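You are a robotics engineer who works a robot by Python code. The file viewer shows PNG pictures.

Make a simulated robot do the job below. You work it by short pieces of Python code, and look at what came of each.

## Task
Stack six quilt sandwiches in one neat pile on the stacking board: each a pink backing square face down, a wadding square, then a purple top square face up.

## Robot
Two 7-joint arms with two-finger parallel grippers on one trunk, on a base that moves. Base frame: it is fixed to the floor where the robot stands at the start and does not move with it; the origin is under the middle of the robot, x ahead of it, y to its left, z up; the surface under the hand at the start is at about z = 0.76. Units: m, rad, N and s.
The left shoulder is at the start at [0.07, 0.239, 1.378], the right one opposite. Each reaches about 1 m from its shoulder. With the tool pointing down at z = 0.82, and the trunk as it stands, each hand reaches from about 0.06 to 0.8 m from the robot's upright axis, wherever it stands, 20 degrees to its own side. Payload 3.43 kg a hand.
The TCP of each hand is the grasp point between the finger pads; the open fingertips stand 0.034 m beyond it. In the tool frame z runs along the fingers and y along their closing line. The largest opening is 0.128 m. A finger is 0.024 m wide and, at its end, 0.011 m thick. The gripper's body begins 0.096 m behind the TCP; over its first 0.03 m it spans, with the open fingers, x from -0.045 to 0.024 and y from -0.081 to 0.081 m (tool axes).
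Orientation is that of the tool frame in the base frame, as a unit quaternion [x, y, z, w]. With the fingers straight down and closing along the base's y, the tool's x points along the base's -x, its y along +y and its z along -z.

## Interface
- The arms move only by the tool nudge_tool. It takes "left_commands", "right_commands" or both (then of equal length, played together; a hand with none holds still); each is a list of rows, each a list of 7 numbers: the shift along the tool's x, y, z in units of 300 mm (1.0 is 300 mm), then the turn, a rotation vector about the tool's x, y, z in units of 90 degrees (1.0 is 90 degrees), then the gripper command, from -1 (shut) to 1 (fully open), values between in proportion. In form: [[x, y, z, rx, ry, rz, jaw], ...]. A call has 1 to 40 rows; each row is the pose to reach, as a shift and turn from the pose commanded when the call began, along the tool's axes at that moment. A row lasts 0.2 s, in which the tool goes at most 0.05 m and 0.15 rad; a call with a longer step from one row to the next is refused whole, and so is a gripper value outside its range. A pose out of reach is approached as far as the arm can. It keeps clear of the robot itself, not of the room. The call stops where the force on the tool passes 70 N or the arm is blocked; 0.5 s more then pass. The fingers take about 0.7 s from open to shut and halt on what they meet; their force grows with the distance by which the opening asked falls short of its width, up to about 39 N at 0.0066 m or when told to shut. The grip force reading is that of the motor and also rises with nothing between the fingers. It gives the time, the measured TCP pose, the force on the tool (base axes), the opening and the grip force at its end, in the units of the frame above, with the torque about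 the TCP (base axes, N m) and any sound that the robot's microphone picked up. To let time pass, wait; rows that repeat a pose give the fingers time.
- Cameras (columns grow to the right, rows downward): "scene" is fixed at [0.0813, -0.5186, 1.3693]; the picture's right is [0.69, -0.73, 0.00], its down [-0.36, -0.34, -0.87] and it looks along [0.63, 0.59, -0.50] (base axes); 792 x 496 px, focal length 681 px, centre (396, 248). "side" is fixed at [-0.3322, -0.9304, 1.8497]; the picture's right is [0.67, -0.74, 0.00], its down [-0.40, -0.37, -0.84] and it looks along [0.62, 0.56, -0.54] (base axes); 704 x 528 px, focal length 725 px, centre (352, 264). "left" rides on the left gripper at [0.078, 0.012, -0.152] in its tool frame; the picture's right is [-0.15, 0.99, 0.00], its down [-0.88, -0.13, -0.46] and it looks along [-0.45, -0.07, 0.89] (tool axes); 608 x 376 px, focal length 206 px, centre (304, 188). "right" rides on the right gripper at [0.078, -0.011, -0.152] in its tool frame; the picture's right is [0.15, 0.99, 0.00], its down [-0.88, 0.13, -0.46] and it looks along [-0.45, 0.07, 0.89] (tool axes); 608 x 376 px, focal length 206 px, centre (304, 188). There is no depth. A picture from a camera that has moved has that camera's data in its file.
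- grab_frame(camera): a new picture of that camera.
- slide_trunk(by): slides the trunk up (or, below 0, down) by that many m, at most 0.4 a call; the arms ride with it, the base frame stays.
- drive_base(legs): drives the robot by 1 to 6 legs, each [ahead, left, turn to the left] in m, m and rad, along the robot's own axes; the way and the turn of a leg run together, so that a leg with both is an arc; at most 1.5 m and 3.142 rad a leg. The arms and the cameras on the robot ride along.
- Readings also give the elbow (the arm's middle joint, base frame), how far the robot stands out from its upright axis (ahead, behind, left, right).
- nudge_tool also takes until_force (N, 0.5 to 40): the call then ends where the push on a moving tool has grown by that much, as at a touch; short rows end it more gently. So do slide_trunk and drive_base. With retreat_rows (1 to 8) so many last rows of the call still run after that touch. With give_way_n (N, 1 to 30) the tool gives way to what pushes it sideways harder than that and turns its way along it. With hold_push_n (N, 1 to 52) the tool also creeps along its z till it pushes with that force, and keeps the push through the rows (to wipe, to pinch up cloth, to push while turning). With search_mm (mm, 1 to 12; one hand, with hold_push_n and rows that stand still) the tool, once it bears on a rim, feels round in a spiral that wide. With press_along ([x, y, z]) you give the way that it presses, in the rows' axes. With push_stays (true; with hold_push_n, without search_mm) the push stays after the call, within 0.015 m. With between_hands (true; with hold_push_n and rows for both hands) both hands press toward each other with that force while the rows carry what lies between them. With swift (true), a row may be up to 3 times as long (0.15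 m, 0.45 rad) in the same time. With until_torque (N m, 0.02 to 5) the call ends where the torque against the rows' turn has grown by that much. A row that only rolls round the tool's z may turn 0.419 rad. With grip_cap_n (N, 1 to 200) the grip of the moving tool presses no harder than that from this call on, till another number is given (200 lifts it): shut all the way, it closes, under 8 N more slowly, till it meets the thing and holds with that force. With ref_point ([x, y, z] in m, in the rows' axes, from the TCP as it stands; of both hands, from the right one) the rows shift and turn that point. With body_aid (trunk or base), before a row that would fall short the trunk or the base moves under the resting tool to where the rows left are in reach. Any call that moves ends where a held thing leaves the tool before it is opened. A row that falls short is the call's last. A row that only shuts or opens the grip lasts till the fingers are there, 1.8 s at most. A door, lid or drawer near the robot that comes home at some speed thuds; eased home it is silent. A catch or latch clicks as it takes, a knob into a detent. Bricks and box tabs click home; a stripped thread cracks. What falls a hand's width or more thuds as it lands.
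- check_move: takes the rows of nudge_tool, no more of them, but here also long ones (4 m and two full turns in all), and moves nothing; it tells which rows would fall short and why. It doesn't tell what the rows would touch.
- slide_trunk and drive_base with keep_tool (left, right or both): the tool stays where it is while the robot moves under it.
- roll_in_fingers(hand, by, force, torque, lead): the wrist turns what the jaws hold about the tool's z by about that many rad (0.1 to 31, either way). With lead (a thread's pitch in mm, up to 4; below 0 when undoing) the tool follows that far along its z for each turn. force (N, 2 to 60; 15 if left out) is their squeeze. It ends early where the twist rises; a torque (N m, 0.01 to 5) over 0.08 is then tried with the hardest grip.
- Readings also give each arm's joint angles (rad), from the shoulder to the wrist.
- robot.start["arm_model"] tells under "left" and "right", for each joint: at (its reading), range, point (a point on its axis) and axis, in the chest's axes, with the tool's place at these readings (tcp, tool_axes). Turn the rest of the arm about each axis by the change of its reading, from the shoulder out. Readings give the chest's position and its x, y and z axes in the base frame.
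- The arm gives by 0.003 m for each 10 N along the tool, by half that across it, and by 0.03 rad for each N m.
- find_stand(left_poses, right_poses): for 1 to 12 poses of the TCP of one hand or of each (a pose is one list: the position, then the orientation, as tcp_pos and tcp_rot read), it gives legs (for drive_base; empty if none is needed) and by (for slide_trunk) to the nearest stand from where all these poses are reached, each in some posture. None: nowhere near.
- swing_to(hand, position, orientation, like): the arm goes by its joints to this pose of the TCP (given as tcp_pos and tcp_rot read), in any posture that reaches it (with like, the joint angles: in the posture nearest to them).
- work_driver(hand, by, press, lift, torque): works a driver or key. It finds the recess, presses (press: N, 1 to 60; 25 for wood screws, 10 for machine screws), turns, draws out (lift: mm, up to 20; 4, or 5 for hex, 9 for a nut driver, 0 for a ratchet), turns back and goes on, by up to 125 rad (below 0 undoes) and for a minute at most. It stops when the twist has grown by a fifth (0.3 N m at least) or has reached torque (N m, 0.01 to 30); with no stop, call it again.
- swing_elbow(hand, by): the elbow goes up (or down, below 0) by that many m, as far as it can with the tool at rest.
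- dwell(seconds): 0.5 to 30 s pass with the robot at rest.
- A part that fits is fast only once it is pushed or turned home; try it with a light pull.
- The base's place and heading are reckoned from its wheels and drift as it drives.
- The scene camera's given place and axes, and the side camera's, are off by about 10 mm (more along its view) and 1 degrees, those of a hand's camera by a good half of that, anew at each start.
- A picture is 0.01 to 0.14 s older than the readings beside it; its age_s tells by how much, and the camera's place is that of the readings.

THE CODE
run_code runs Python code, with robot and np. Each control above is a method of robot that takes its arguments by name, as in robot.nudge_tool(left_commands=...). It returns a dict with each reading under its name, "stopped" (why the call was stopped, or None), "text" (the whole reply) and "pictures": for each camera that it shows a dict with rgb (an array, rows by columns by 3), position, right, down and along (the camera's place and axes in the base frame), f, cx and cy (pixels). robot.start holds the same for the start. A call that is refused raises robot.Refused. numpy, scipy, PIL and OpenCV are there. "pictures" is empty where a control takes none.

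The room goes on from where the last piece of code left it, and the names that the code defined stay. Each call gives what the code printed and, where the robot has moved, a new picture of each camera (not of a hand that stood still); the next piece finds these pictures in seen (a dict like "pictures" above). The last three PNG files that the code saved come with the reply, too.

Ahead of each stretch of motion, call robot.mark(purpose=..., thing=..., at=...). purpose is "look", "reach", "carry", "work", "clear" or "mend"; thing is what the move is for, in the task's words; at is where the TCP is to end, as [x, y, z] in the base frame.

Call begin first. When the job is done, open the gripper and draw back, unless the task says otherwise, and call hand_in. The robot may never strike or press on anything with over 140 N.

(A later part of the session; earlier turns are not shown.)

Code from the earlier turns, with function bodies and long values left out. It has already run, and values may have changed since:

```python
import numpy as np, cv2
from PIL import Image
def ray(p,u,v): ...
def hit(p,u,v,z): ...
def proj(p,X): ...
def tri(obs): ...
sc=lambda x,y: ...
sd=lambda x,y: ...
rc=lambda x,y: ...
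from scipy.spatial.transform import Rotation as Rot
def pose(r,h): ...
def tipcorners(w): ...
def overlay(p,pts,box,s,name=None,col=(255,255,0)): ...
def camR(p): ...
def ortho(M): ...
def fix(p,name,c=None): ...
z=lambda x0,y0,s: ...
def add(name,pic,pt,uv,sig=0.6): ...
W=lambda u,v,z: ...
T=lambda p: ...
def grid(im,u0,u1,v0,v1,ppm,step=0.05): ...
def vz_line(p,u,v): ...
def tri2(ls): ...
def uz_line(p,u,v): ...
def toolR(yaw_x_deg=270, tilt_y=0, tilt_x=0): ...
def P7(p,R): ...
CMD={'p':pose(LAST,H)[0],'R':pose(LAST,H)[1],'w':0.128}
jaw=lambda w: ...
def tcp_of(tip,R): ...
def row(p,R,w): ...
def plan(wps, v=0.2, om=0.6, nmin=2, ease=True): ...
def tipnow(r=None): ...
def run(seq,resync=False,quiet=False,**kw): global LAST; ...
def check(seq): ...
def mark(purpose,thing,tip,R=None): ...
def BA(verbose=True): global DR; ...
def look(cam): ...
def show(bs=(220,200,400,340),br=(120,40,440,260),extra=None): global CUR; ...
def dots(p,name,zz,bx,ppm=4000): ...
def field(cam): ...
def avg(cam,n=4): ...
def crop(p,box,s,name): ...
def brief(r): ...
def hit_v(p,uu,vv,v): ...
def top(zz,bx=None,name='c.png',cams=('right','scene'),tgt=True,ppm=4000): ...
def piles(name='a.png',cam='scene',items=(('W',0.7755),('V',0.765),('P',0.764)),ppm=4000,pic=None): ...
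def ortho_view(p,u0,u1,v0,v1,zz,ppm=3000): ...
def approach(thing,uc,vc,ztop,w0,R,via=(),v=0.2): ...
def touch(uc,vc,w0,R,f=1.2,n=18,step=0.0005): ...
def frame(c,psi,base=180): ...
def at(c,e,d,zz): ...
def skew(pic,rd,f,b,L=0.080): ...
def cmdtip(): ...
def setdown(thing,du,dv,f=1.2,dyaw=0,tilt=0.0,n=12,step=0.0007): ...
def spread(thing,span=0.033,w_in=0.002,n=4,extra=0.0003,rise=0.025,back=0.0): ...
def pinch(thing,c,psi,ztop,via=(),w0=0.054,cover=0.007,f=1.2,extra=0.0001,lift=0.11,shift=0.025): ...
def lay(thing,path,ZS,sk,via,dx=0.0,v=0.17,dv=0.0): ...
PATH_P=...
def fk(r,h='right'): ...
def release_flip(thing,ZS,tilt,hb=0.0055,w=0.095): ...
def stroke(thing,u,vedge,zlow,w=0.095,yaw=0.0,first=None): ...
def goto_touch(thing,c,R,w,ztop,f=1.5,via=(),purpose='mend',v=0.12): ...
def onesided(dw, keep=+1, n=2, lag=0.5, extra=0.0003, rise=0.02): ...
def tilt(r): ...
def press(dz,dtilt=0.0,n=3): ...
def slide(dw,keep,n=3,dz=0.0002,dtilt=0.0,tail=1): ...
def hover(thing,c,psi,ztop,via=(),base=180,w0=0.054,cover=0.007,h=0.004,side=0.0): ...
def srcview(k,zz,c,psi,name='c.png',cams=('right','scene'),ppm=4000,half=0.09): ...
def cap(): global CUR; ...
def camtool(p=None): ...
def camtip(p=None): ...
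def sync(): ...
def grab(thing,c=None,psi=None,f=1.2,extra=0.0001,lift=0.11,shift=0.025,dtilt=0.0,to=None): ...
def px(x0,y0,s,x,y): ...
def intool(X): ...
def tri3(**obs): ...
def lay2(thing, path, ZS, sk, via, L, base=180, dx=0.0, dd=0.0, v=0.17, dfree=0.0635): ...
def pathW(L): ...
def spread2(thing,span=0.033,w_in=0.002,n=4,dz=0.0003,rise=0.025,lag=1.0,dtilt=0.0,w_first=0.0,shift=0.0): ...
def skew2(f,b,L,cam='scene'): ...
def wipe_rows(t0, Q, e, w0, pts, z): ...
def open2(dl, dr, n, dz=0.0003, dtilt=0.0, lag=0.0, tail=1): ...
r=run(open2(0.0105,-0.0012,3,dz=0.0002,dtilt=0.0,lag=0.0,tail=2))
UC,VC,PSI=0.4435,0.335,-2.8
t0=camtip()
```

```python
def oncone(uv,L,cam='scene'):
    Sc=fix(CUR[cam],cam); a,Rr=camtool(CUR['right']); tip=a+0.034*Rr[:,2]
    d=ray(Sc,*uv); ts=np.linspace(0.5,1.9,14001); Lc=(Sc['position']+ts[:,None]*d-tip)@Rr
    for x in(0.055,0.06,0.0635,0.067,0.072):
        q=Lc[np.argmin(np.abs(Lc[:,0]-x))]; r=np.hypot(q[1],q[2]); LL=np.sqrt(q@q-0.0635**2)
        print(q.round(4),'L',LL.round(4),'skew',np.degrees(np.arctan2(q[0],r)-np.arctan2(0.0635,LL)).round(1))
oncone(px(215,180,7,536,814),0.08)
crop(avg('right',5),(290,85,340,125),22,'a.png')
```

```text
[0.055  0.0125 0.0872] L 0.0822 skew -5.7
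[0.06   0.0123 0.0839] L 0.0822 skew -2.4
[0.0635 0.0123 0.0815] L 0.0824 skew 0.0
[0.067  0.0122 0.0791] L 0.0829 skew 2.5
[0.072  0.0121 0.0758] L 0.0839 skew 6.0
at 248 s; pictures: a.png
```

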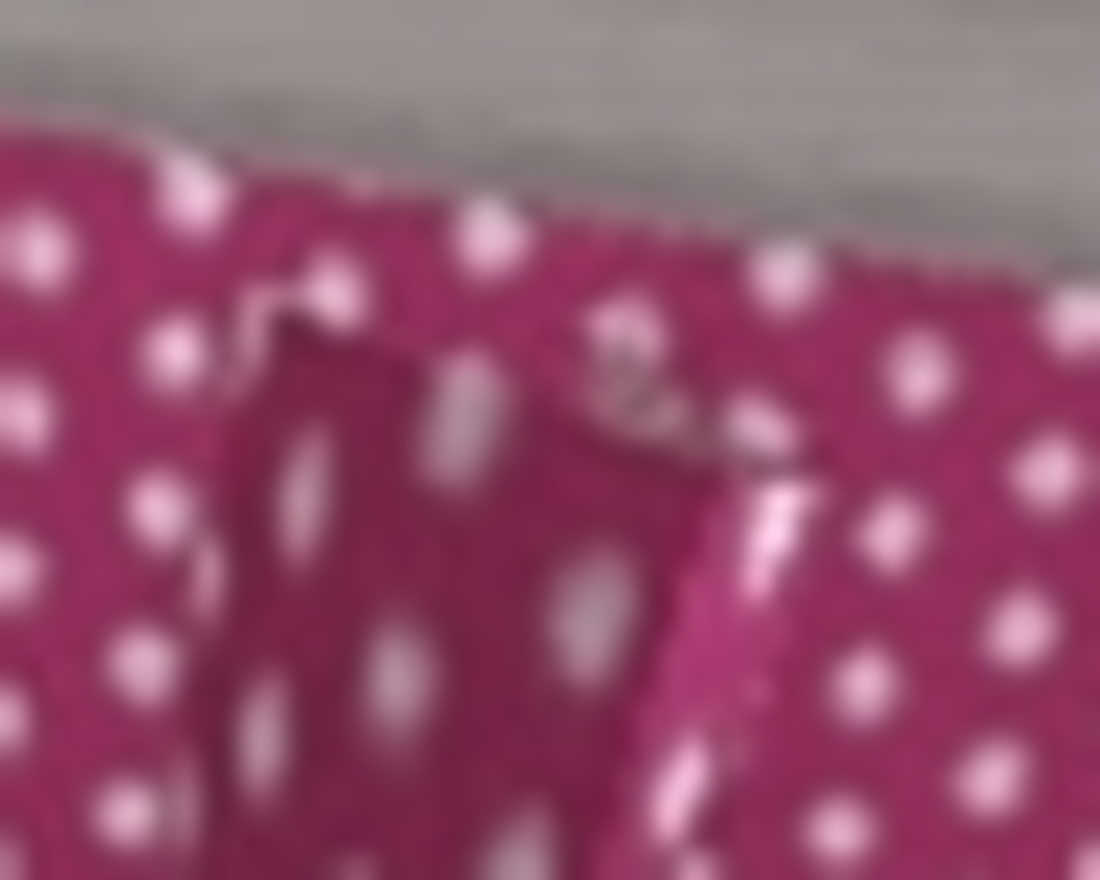

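```python
X=tri3(scene=px(215,180,7,536,814),right=px(290,85,22,620,325))
```

```text
table [0.393  0.4622 0.7992] tool [0.0599 0.0124 0.0839] [array([-0.1, -0. ]), array([-0.1, -0. ])]
at 248 s; pictures: none, as the robot has not moved
```

```python
def flip_pts(path,ZS,sk,L,dx=0.0,dd=0.0):
    yaw=270+PSI+sk; _,e,ex=frame(None,PSI,270); C=np.array((UC,VC)); P_=[]
    for d,h,tl in path:
        k=np.clip(1-(d+0.0635)/L,0,1); off=-L*np.sin(np.radians(sk))*k+dx
        P_.append((np.array(at(C+ex*off,e,d+dd,ZS+h)),toolR(yaw,tilt_x=tl),0.0))
    return P_
ZS=0.7818; sk=-1.3
P_=flip_pts(PATH_P,ZS,sk,0.083,dx=0.0013)
sync(); seq=plan([((0.46,0.43,0.895),toolR(270+PSI+sk,tilt_x=10),0.0),(P_[0][0]+[0,0,-0.008],P_[0][1],0.0)],v=0.17)
print(check(seq+[(tcp_of(t,R),R,w) for t,R,w in P_[1:]]))
mark('carry','pink backing square',P_[-1][0],P_[-1][1]); r=run(seq); print(P_[0][0],camtip(),r['right_joint angles'])
cap(); crop(CUR['scene'],(280,230,460,420),6,'a.png'); crop(CUR['right'],(180,40,420,240),5,'b.png'); crop(CUR['side'],(270,260,390,380),8,'c.png')
```

```text
every row is in reach
t 249.6 tip [0.4987 0.3305 0.8762] F [0.58 0.56 0.5 ] w 0.0021 g 38.9 elb [0.67 0.19 1.29] chz 1.3709 stop  []
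[0.49878712 0.32929087 0.8858    ] [0.50016418 0.33004121 0.87726299] [1.358, 0.792, -2.063, 2.136, -2.201, 1.461, -1.885]
at 250 s; pictures: scene, right, side, a.png, b.png, c.png
```

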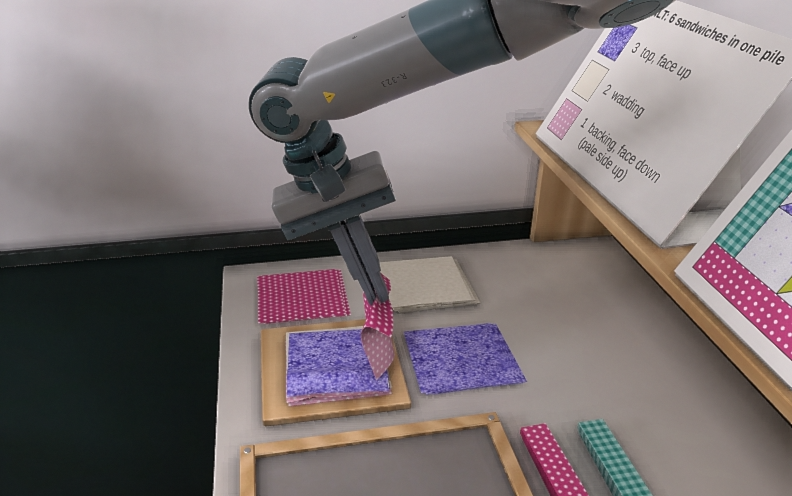

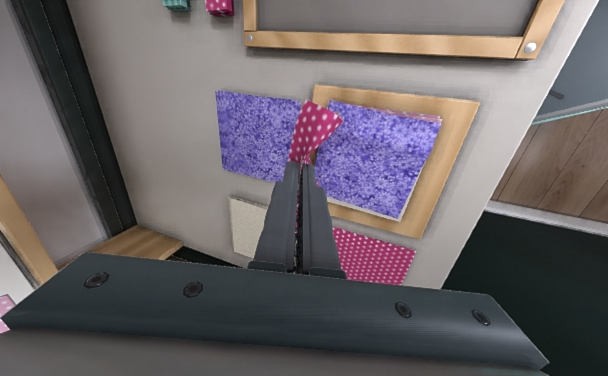

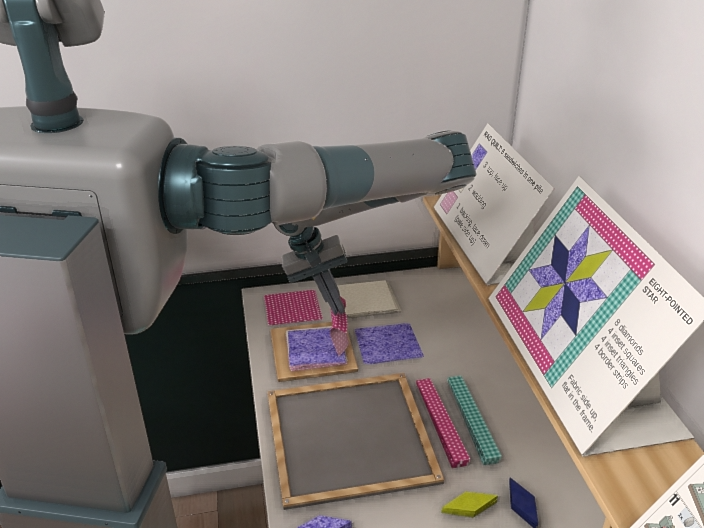

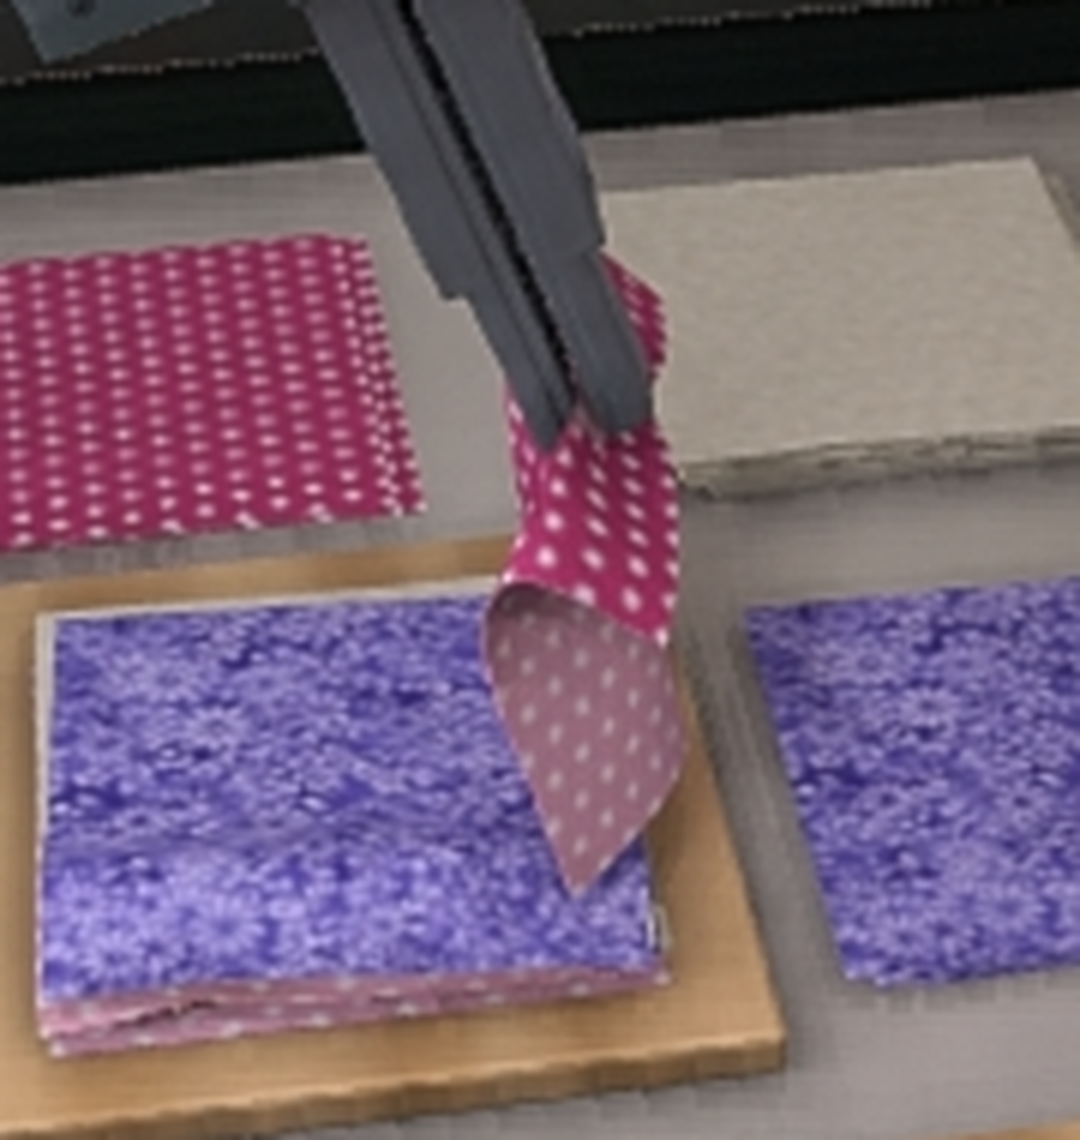

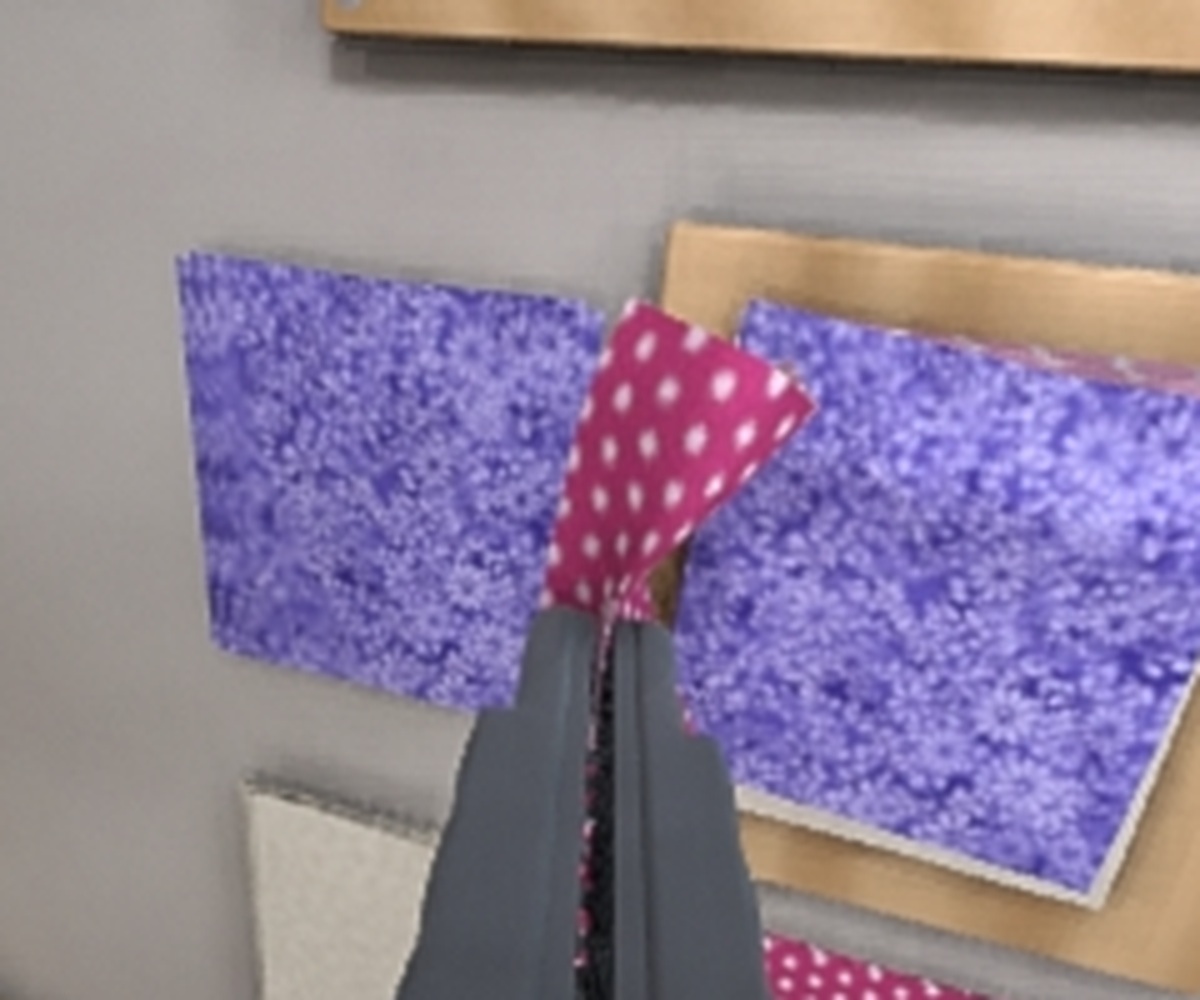

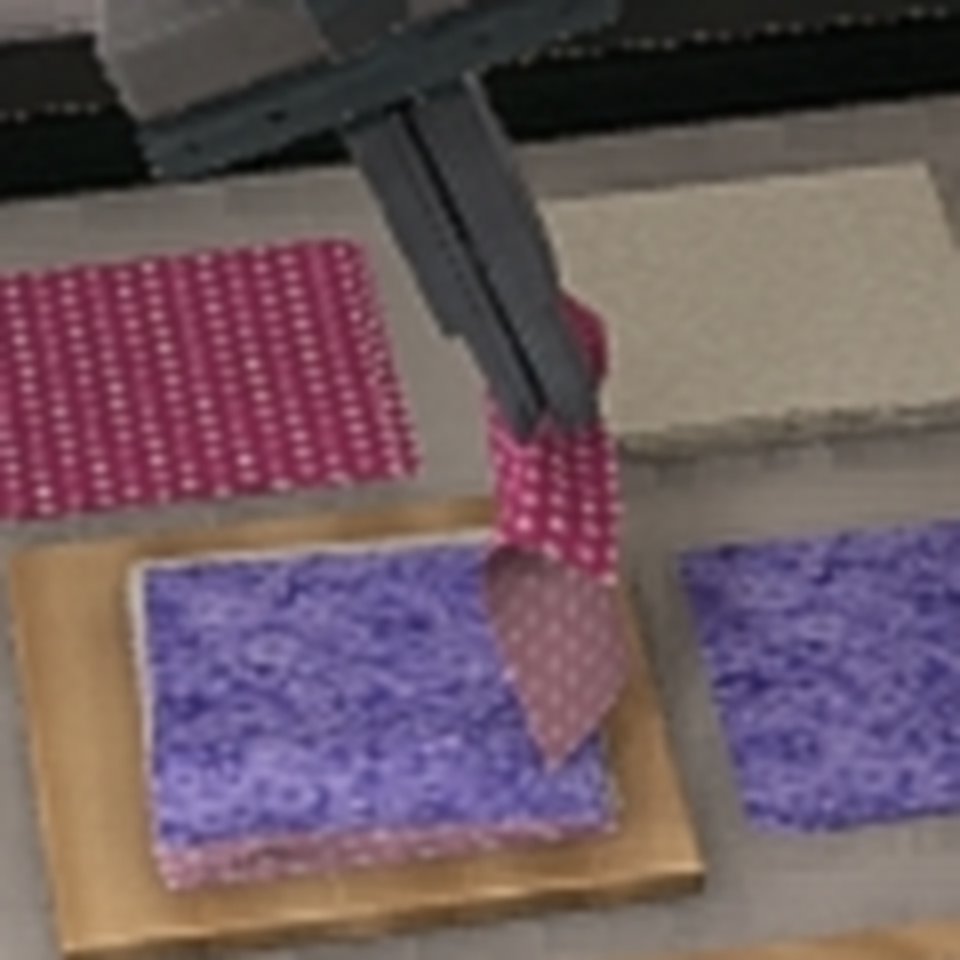

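```python
PATH_F=[(-0.074,0.094,0),(-0.073,0.082,0),(-0.058,0.075,0),(-0.045,0.060,3),(-0.027,0.043,8),(-0.008,0.027,13),(0.008,0.016,18),(0.017,0.011,20),(0.0195,0.009,20)]
P_=flip_pts(PATH_F,ZS,sk,0.083,dx=0.0013)
seq=plan([P_[0]],v=0.1,om=0.45)
print(check(seq+[(tcp_of(t,R),R,w) for t,R,w in P_[1:]]))
r=run(seq); print(P_[0][0],camtip(),r['right_joint angles'])
cap(); crop(CUR['scene'],(300,240,480,430),6,'a.png'); crop(CUR['right'],(180,40,420,240),5,'b.png'); crop(CUR['side'],(280,260,400,380),8,'c.png')
```

```text
every row is in reach
t 252.0 tip [0.5178 0.3289 0.8758] F [ 0.52 -0.36 -0.2 ] w 0.0021 g 39.0 elb [0.71 0.1  1.31] chz 1.3719 stop  []
[0.51725616 0.32820587 0.8758    ] [0.51806988 0.32903152 0.87530249] [1.374, 1.028, -1.998, 2.049, -1.976, 1.096, -2.274]
at 252 s; pictures: scene, right, side, a.png, b.png, c.png
```

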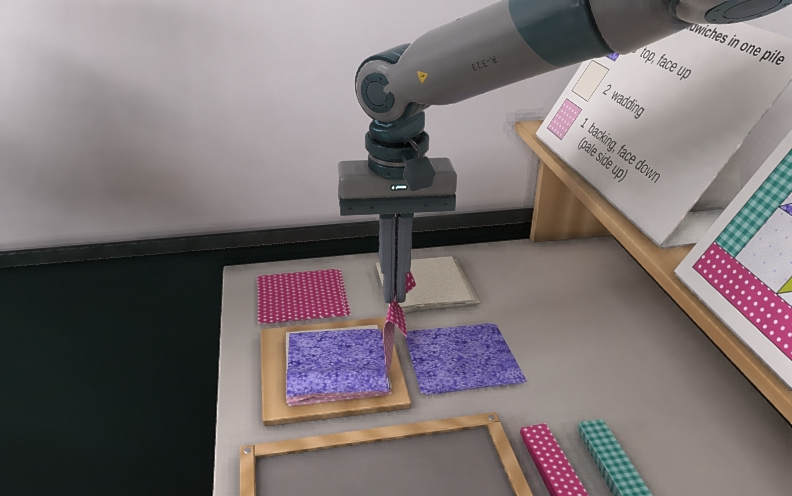

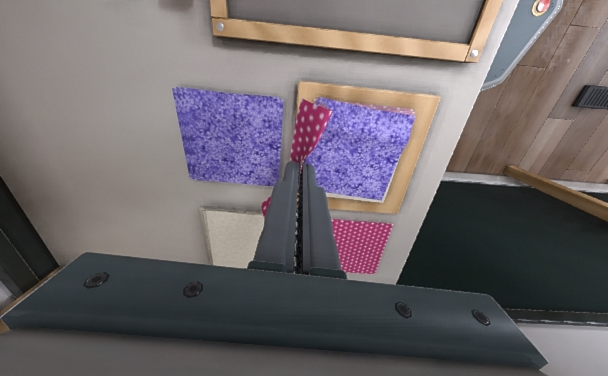

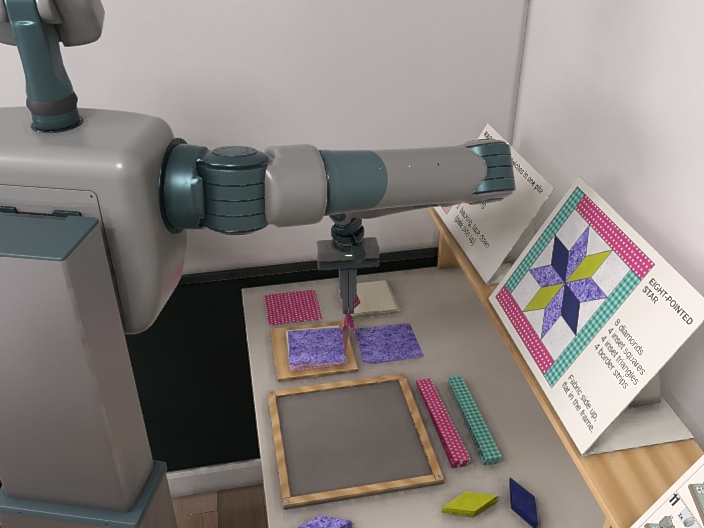

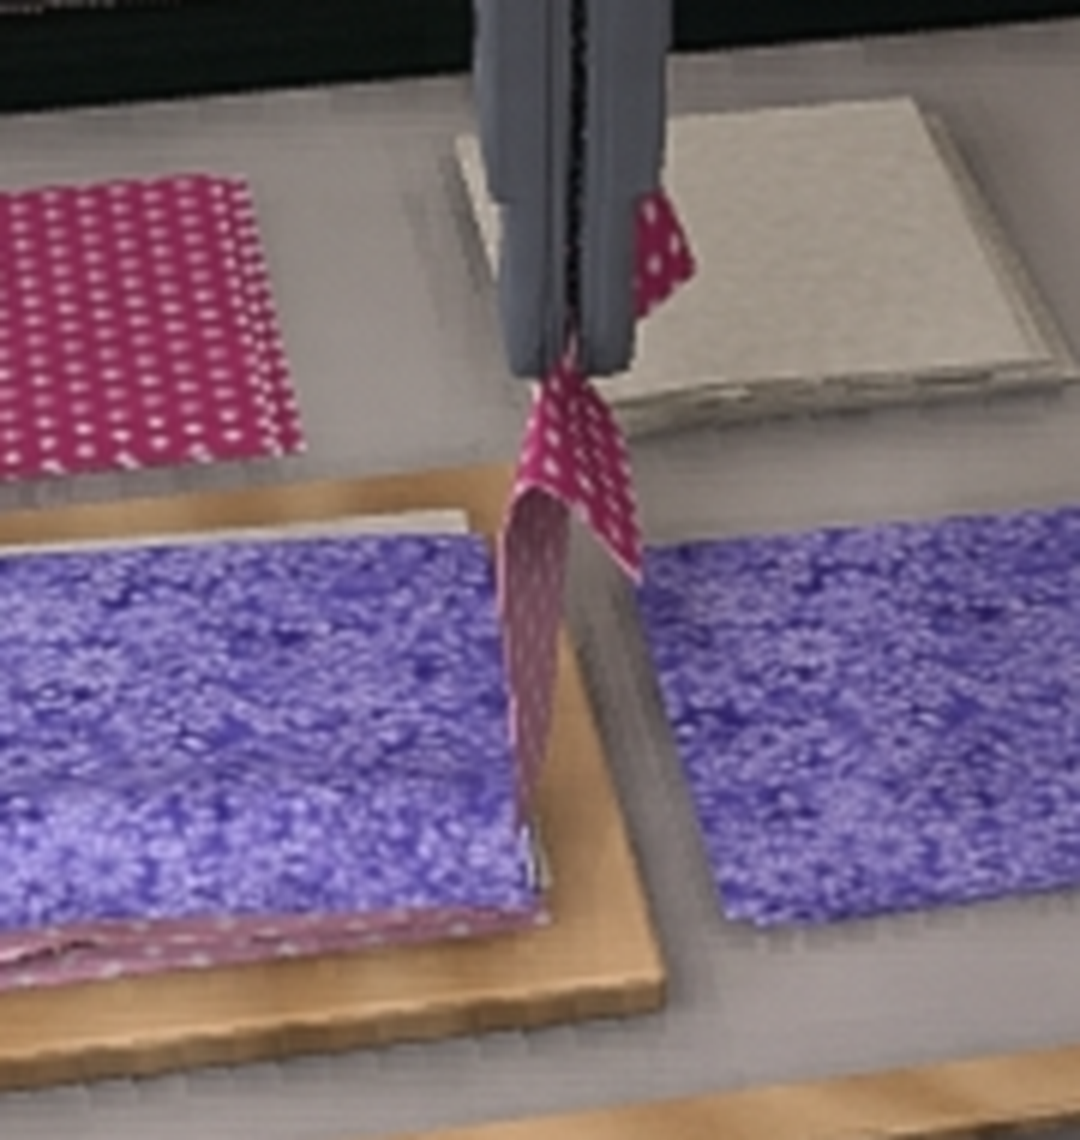

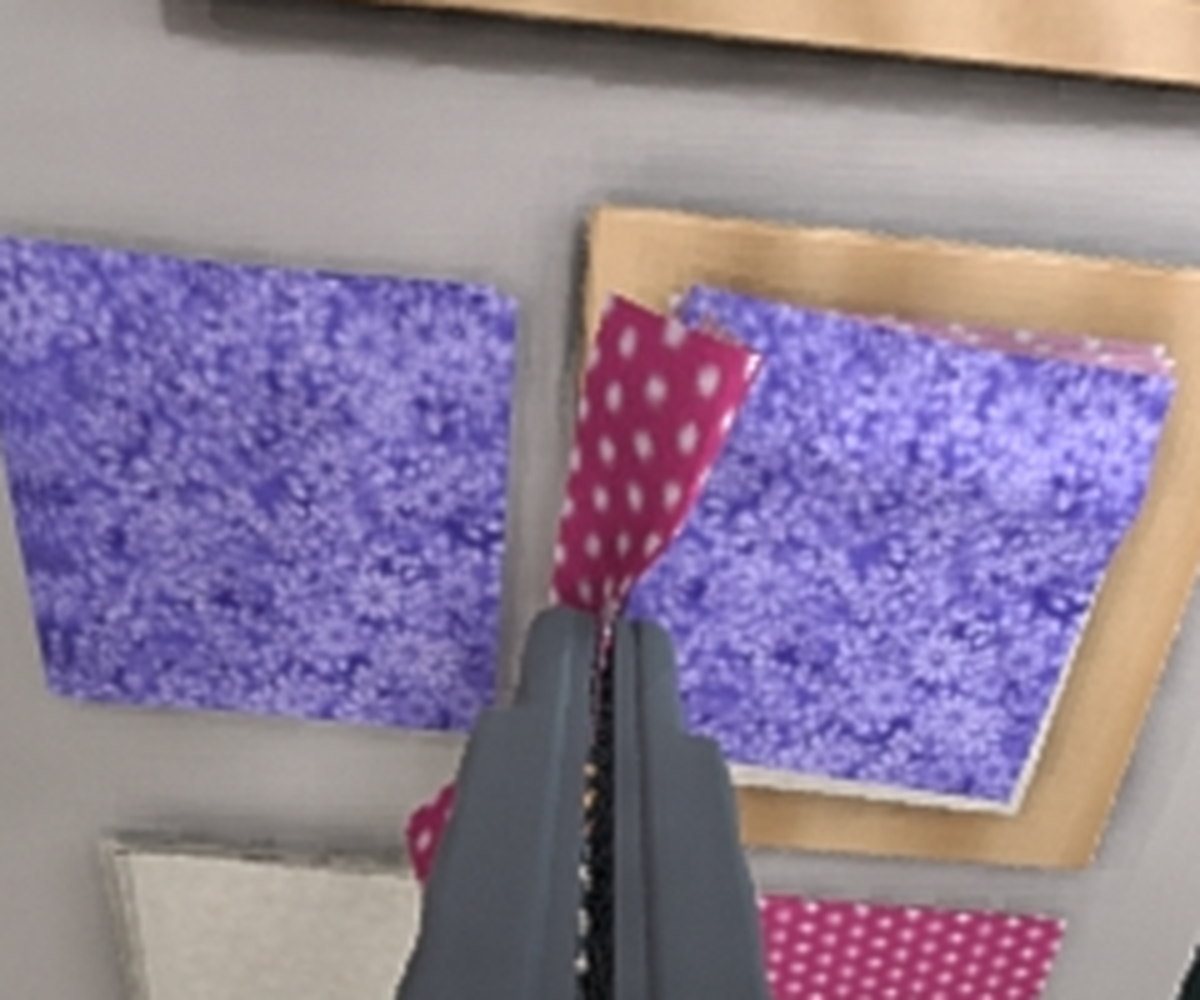

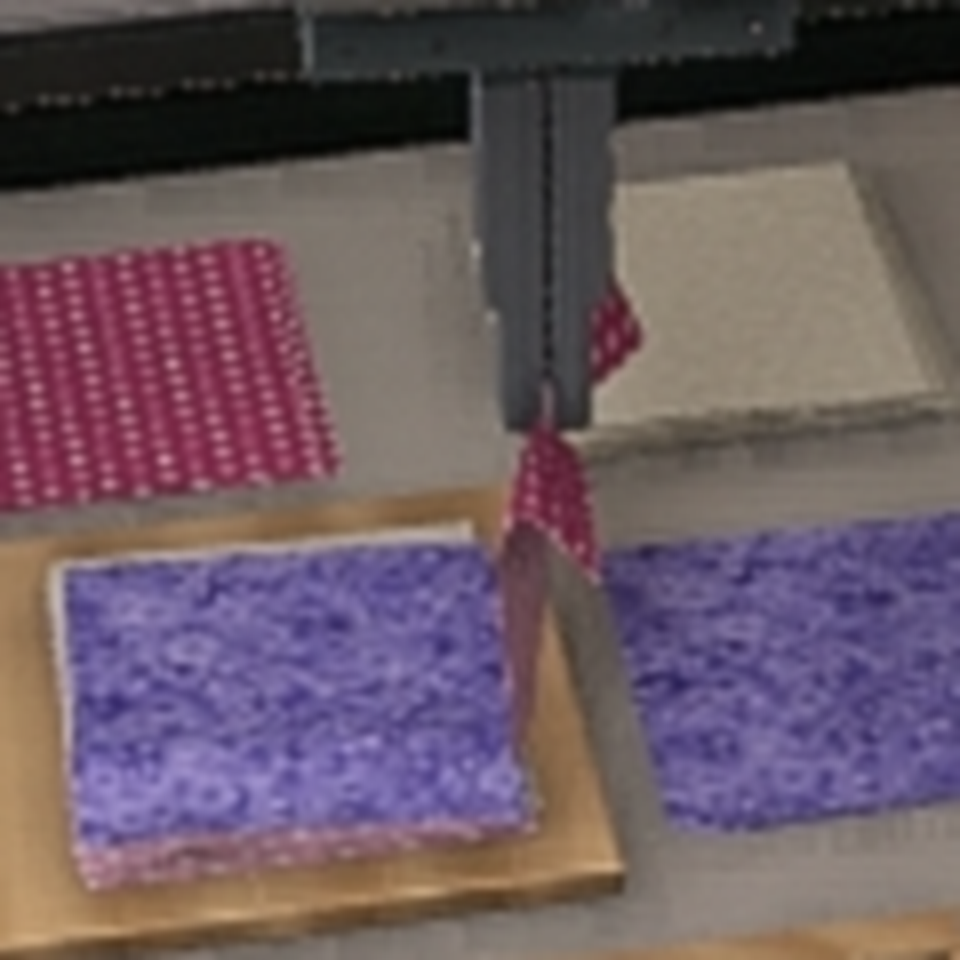

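```python
X=tri3(scene=px(300,240,6,525,840),right=px(180,40,5,710,320))
a,Rt=camtool(CUR['right']); tip=a+0.034*Rt[:,2]; Sc=fix(CUR['scene'],'scene')
im=cv2.resize(avg('scene',5)['rgb'][290:390,370:420],None,fx=11,fy=11,interpolation=cv2.INTER_CUBIC)
for x in(0.06,0.0,-0.066):
    for y in(-0.015,0,0.015):
        q=proj(Sc,tip+Rt@np.array([x,y,0.083])); cv2.drawMarker(im,(int((q[0]-370+.5)*11),int((q[1]-290+.5)*11)),(0,255,0),cv2.MARKER_CROSS,14,1)
Image.fromarray(im).save('a.png')
```

```text
table [0.4982 0.2741 0.7909] tool [0.0565 0.0162 0.0841] [array([-1.3, -0.2]), array([-1.3, -0.6])]
at 252 s; pictures: a.png
```

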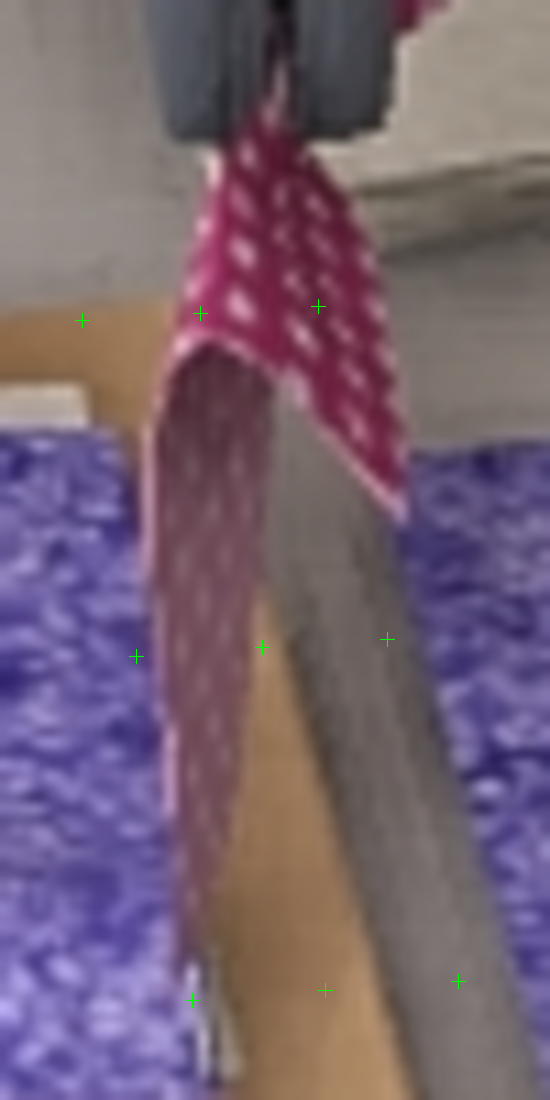

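```python
def flip_pts(path,ZS,sk,L,dx=0.0,dd=0.0,tw=0.0):
    _,e,ex=frame(None,PSI,270); C=np.array((UC,VC)); P_=[]
    for d,h,tl,kt in path:
        k=np.clip(1-(d+0.0635)/L,0,1); off=-L*np.sin(np.radians(sk))*k+dx
        P_.append((np.array(at(C+ex*off,e,d+dd,ZS+h)),toolR(270+PSI+sk*(1-kt)+tw*kt,tilt_x=tl),0.0))
    return P_
PATH_F=[(-0.068,0.089,0,0.75),(-0.066,0.081,0,1),(-0.055,0.074,0,0.9),(-0.042,0.059,3,0.7),(-0.025,0.042,8,0.45),(-0.007,0.027,13,0.22),(0.008,0.016,18,0.05),(0.017,0.011,20,0),(0.0195,0.009,20,0)]
sk=-2.0; P_=flip_pts(PATH_F,ZS,sk,0.083,dx=0.0013,tw=8.0)
sync(); seq=[(tcp_of((cmdtip()+P_[0][0])/2,toolR(270+PSI+2)),toolR(270+PSI+2),0.0)]+[(tcp_of(t,R),R,w) for t,R,w in P_]
print(check(seq)); r=run(seq); print(P_[-1][0],camtip())
show(bs=(240,280,430,440),br=(160,20,460,260)); top(0.7825)
```

```text
every row is in reach
t 254.5 tip [0.4231 0.3347 0.7901] F [-0.08  0.44 -0.7 ] w 0.0021 g 39.2 elb [0.61 0.24 1.21] chz 1.3715 stop  []
[0.42395978 0.33465412 0.7908    ] [0.42451557 0.33378618 0.79114312]
at 255 s; pictures: scene, right, side, a.png, b.png, c.png
```

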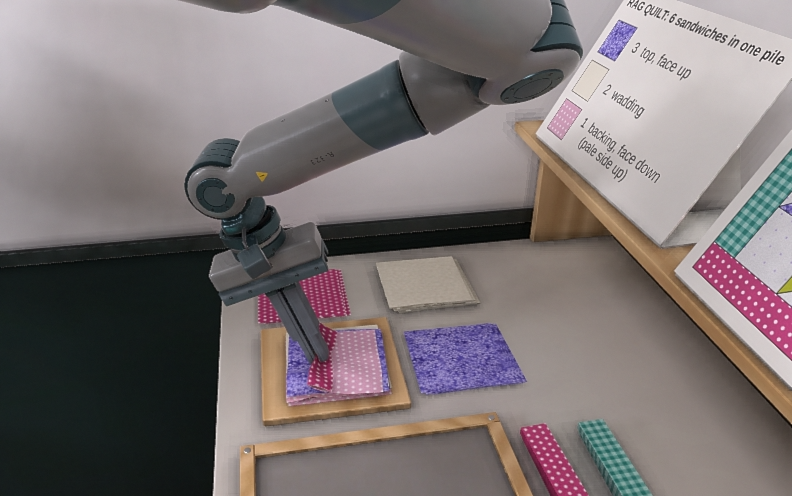

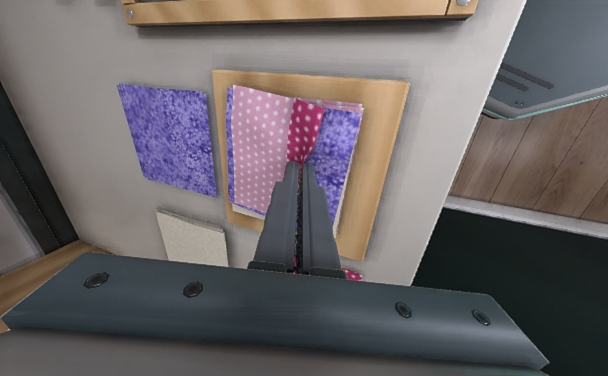

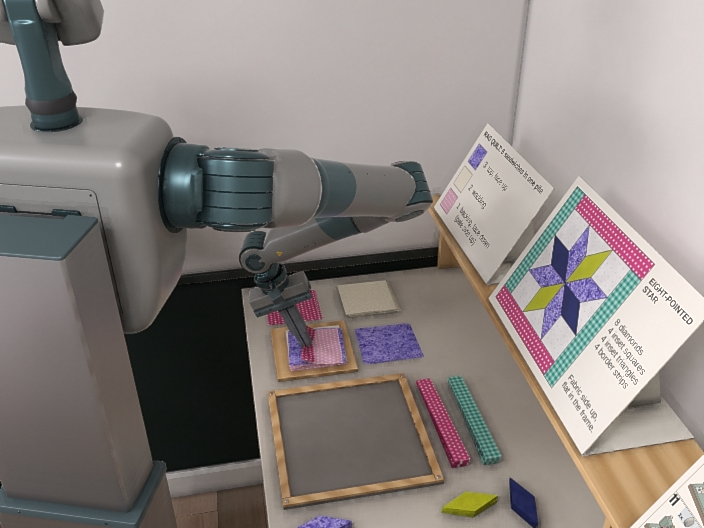

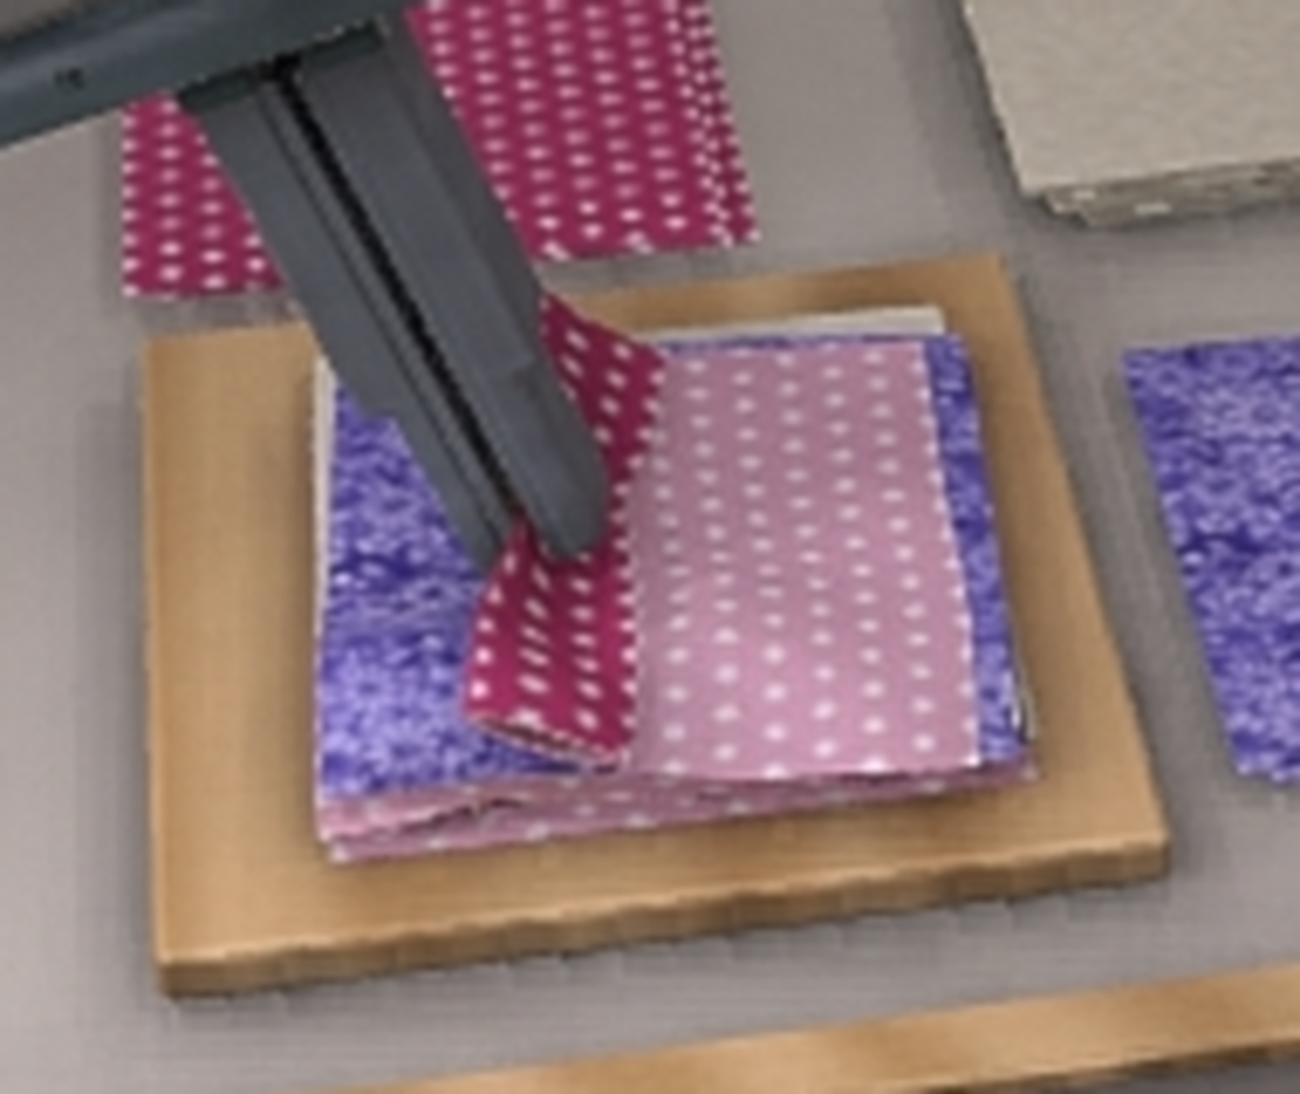

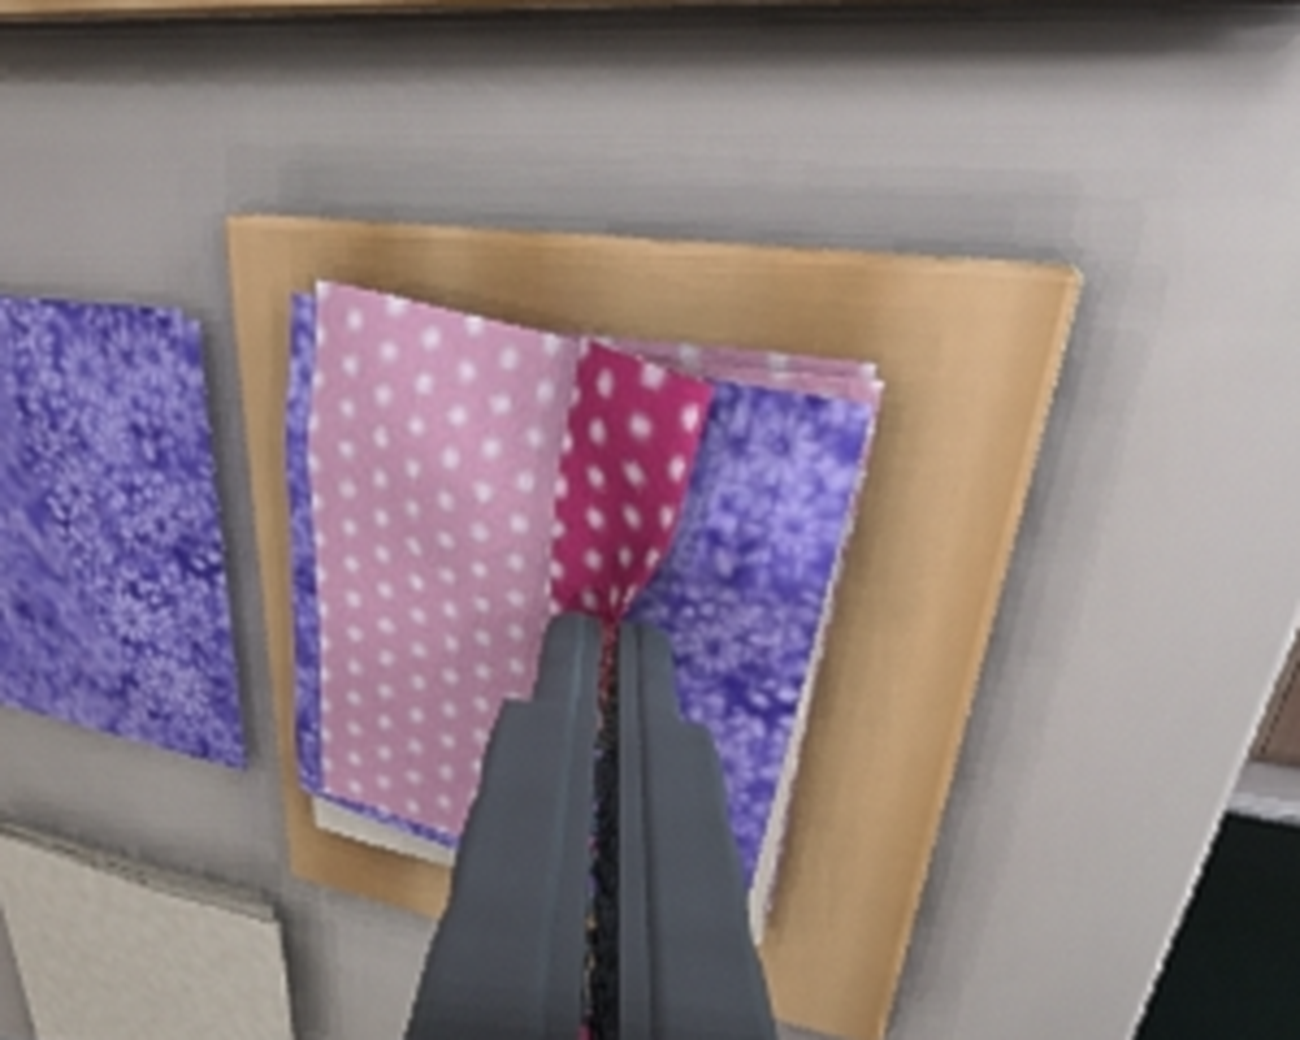

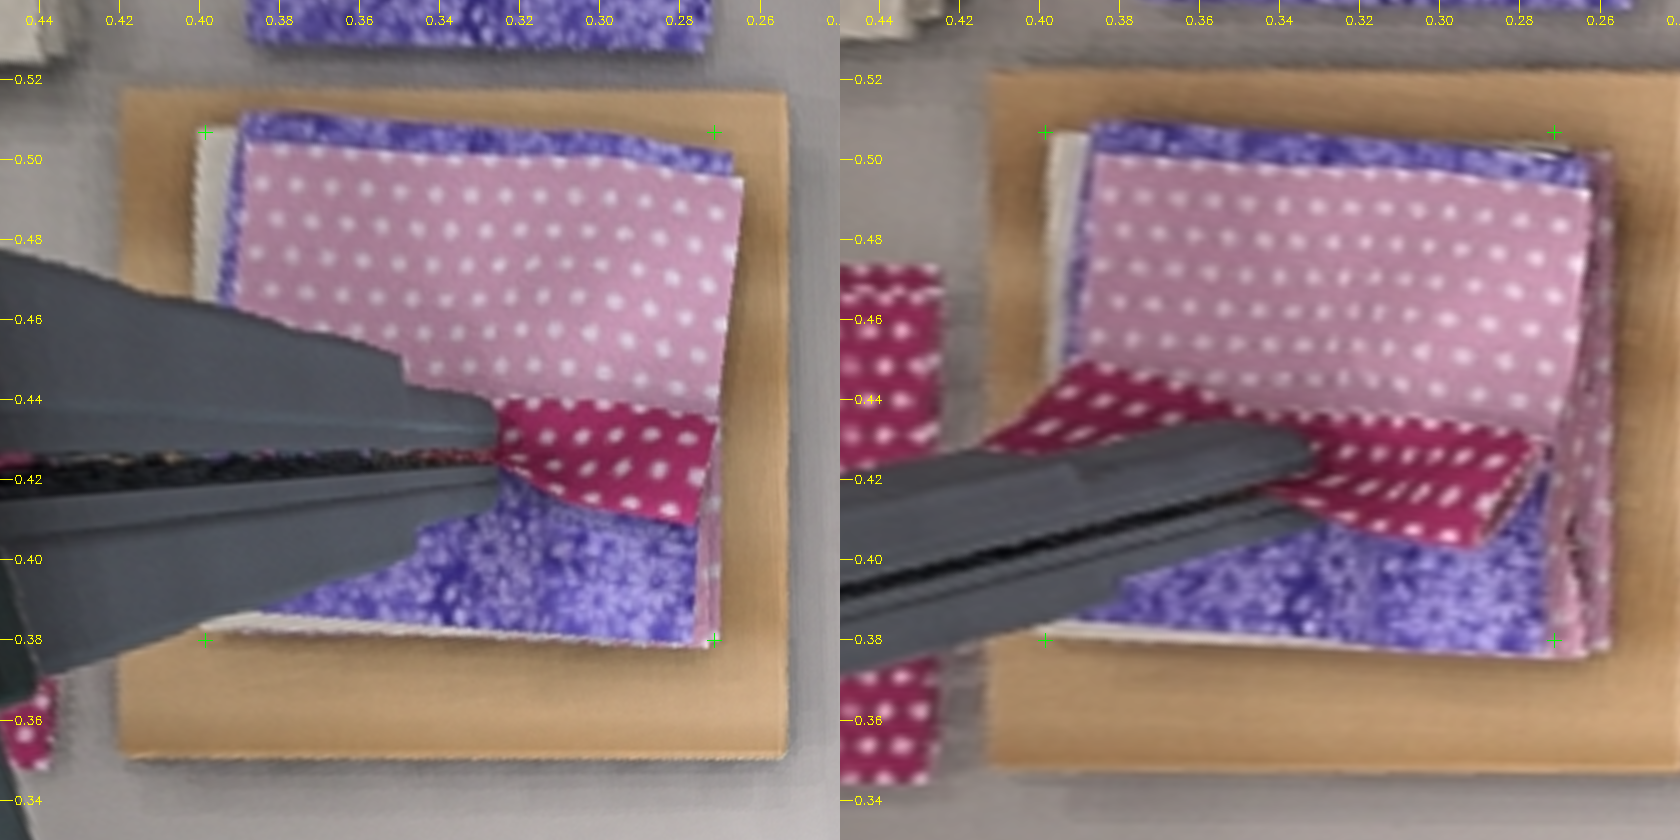

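```python
def shift(thing,du,dv,dz=0.0,dyaw=0.0,dtilt=0.0,n=3,purpose='carry'):
    t0=cmdtip(); Q0=CMD['R']; seq=[]
    for k in np.arange(1,n+1)/n:
        Q=Rot.from_euler('z',dyaw*k,degrees=True).as_matrix()@Q0@Rot.from_euler('x',dtilt*k,degrees=True).as_matrix()
        seq.append((tcp_of(t0+np.array([du,dv,0])*k+[0,0,dz*min(1,2*k)],Q),Q,CMD['w'] if CMD['w']>0.004 else 0.0))
    mark(purpose,thing,t0+[du,dv,dz],Q); r=run(seq); print('settled',camtip().round(4)); return r
r=shift('pink backing square',0.009,0.0035,dz=-0.002,dyaw=2.0,n=4)
show(bs=(240,280,430,440),br=(160,20,460,260)); top(0.7825)
```

```text
t 256.8 tip [0.4328 0.3371 0.7883] F [0.64 1.48 0.9 ] w 0.0021 g 39.0 elb [0.61 0.24 1.21] chz 1.3715 stop  []
settled [0.4348 0.3383 0.7894]
at 257 s; pictures: scene, right, side, a.png, b.png, c.png
```

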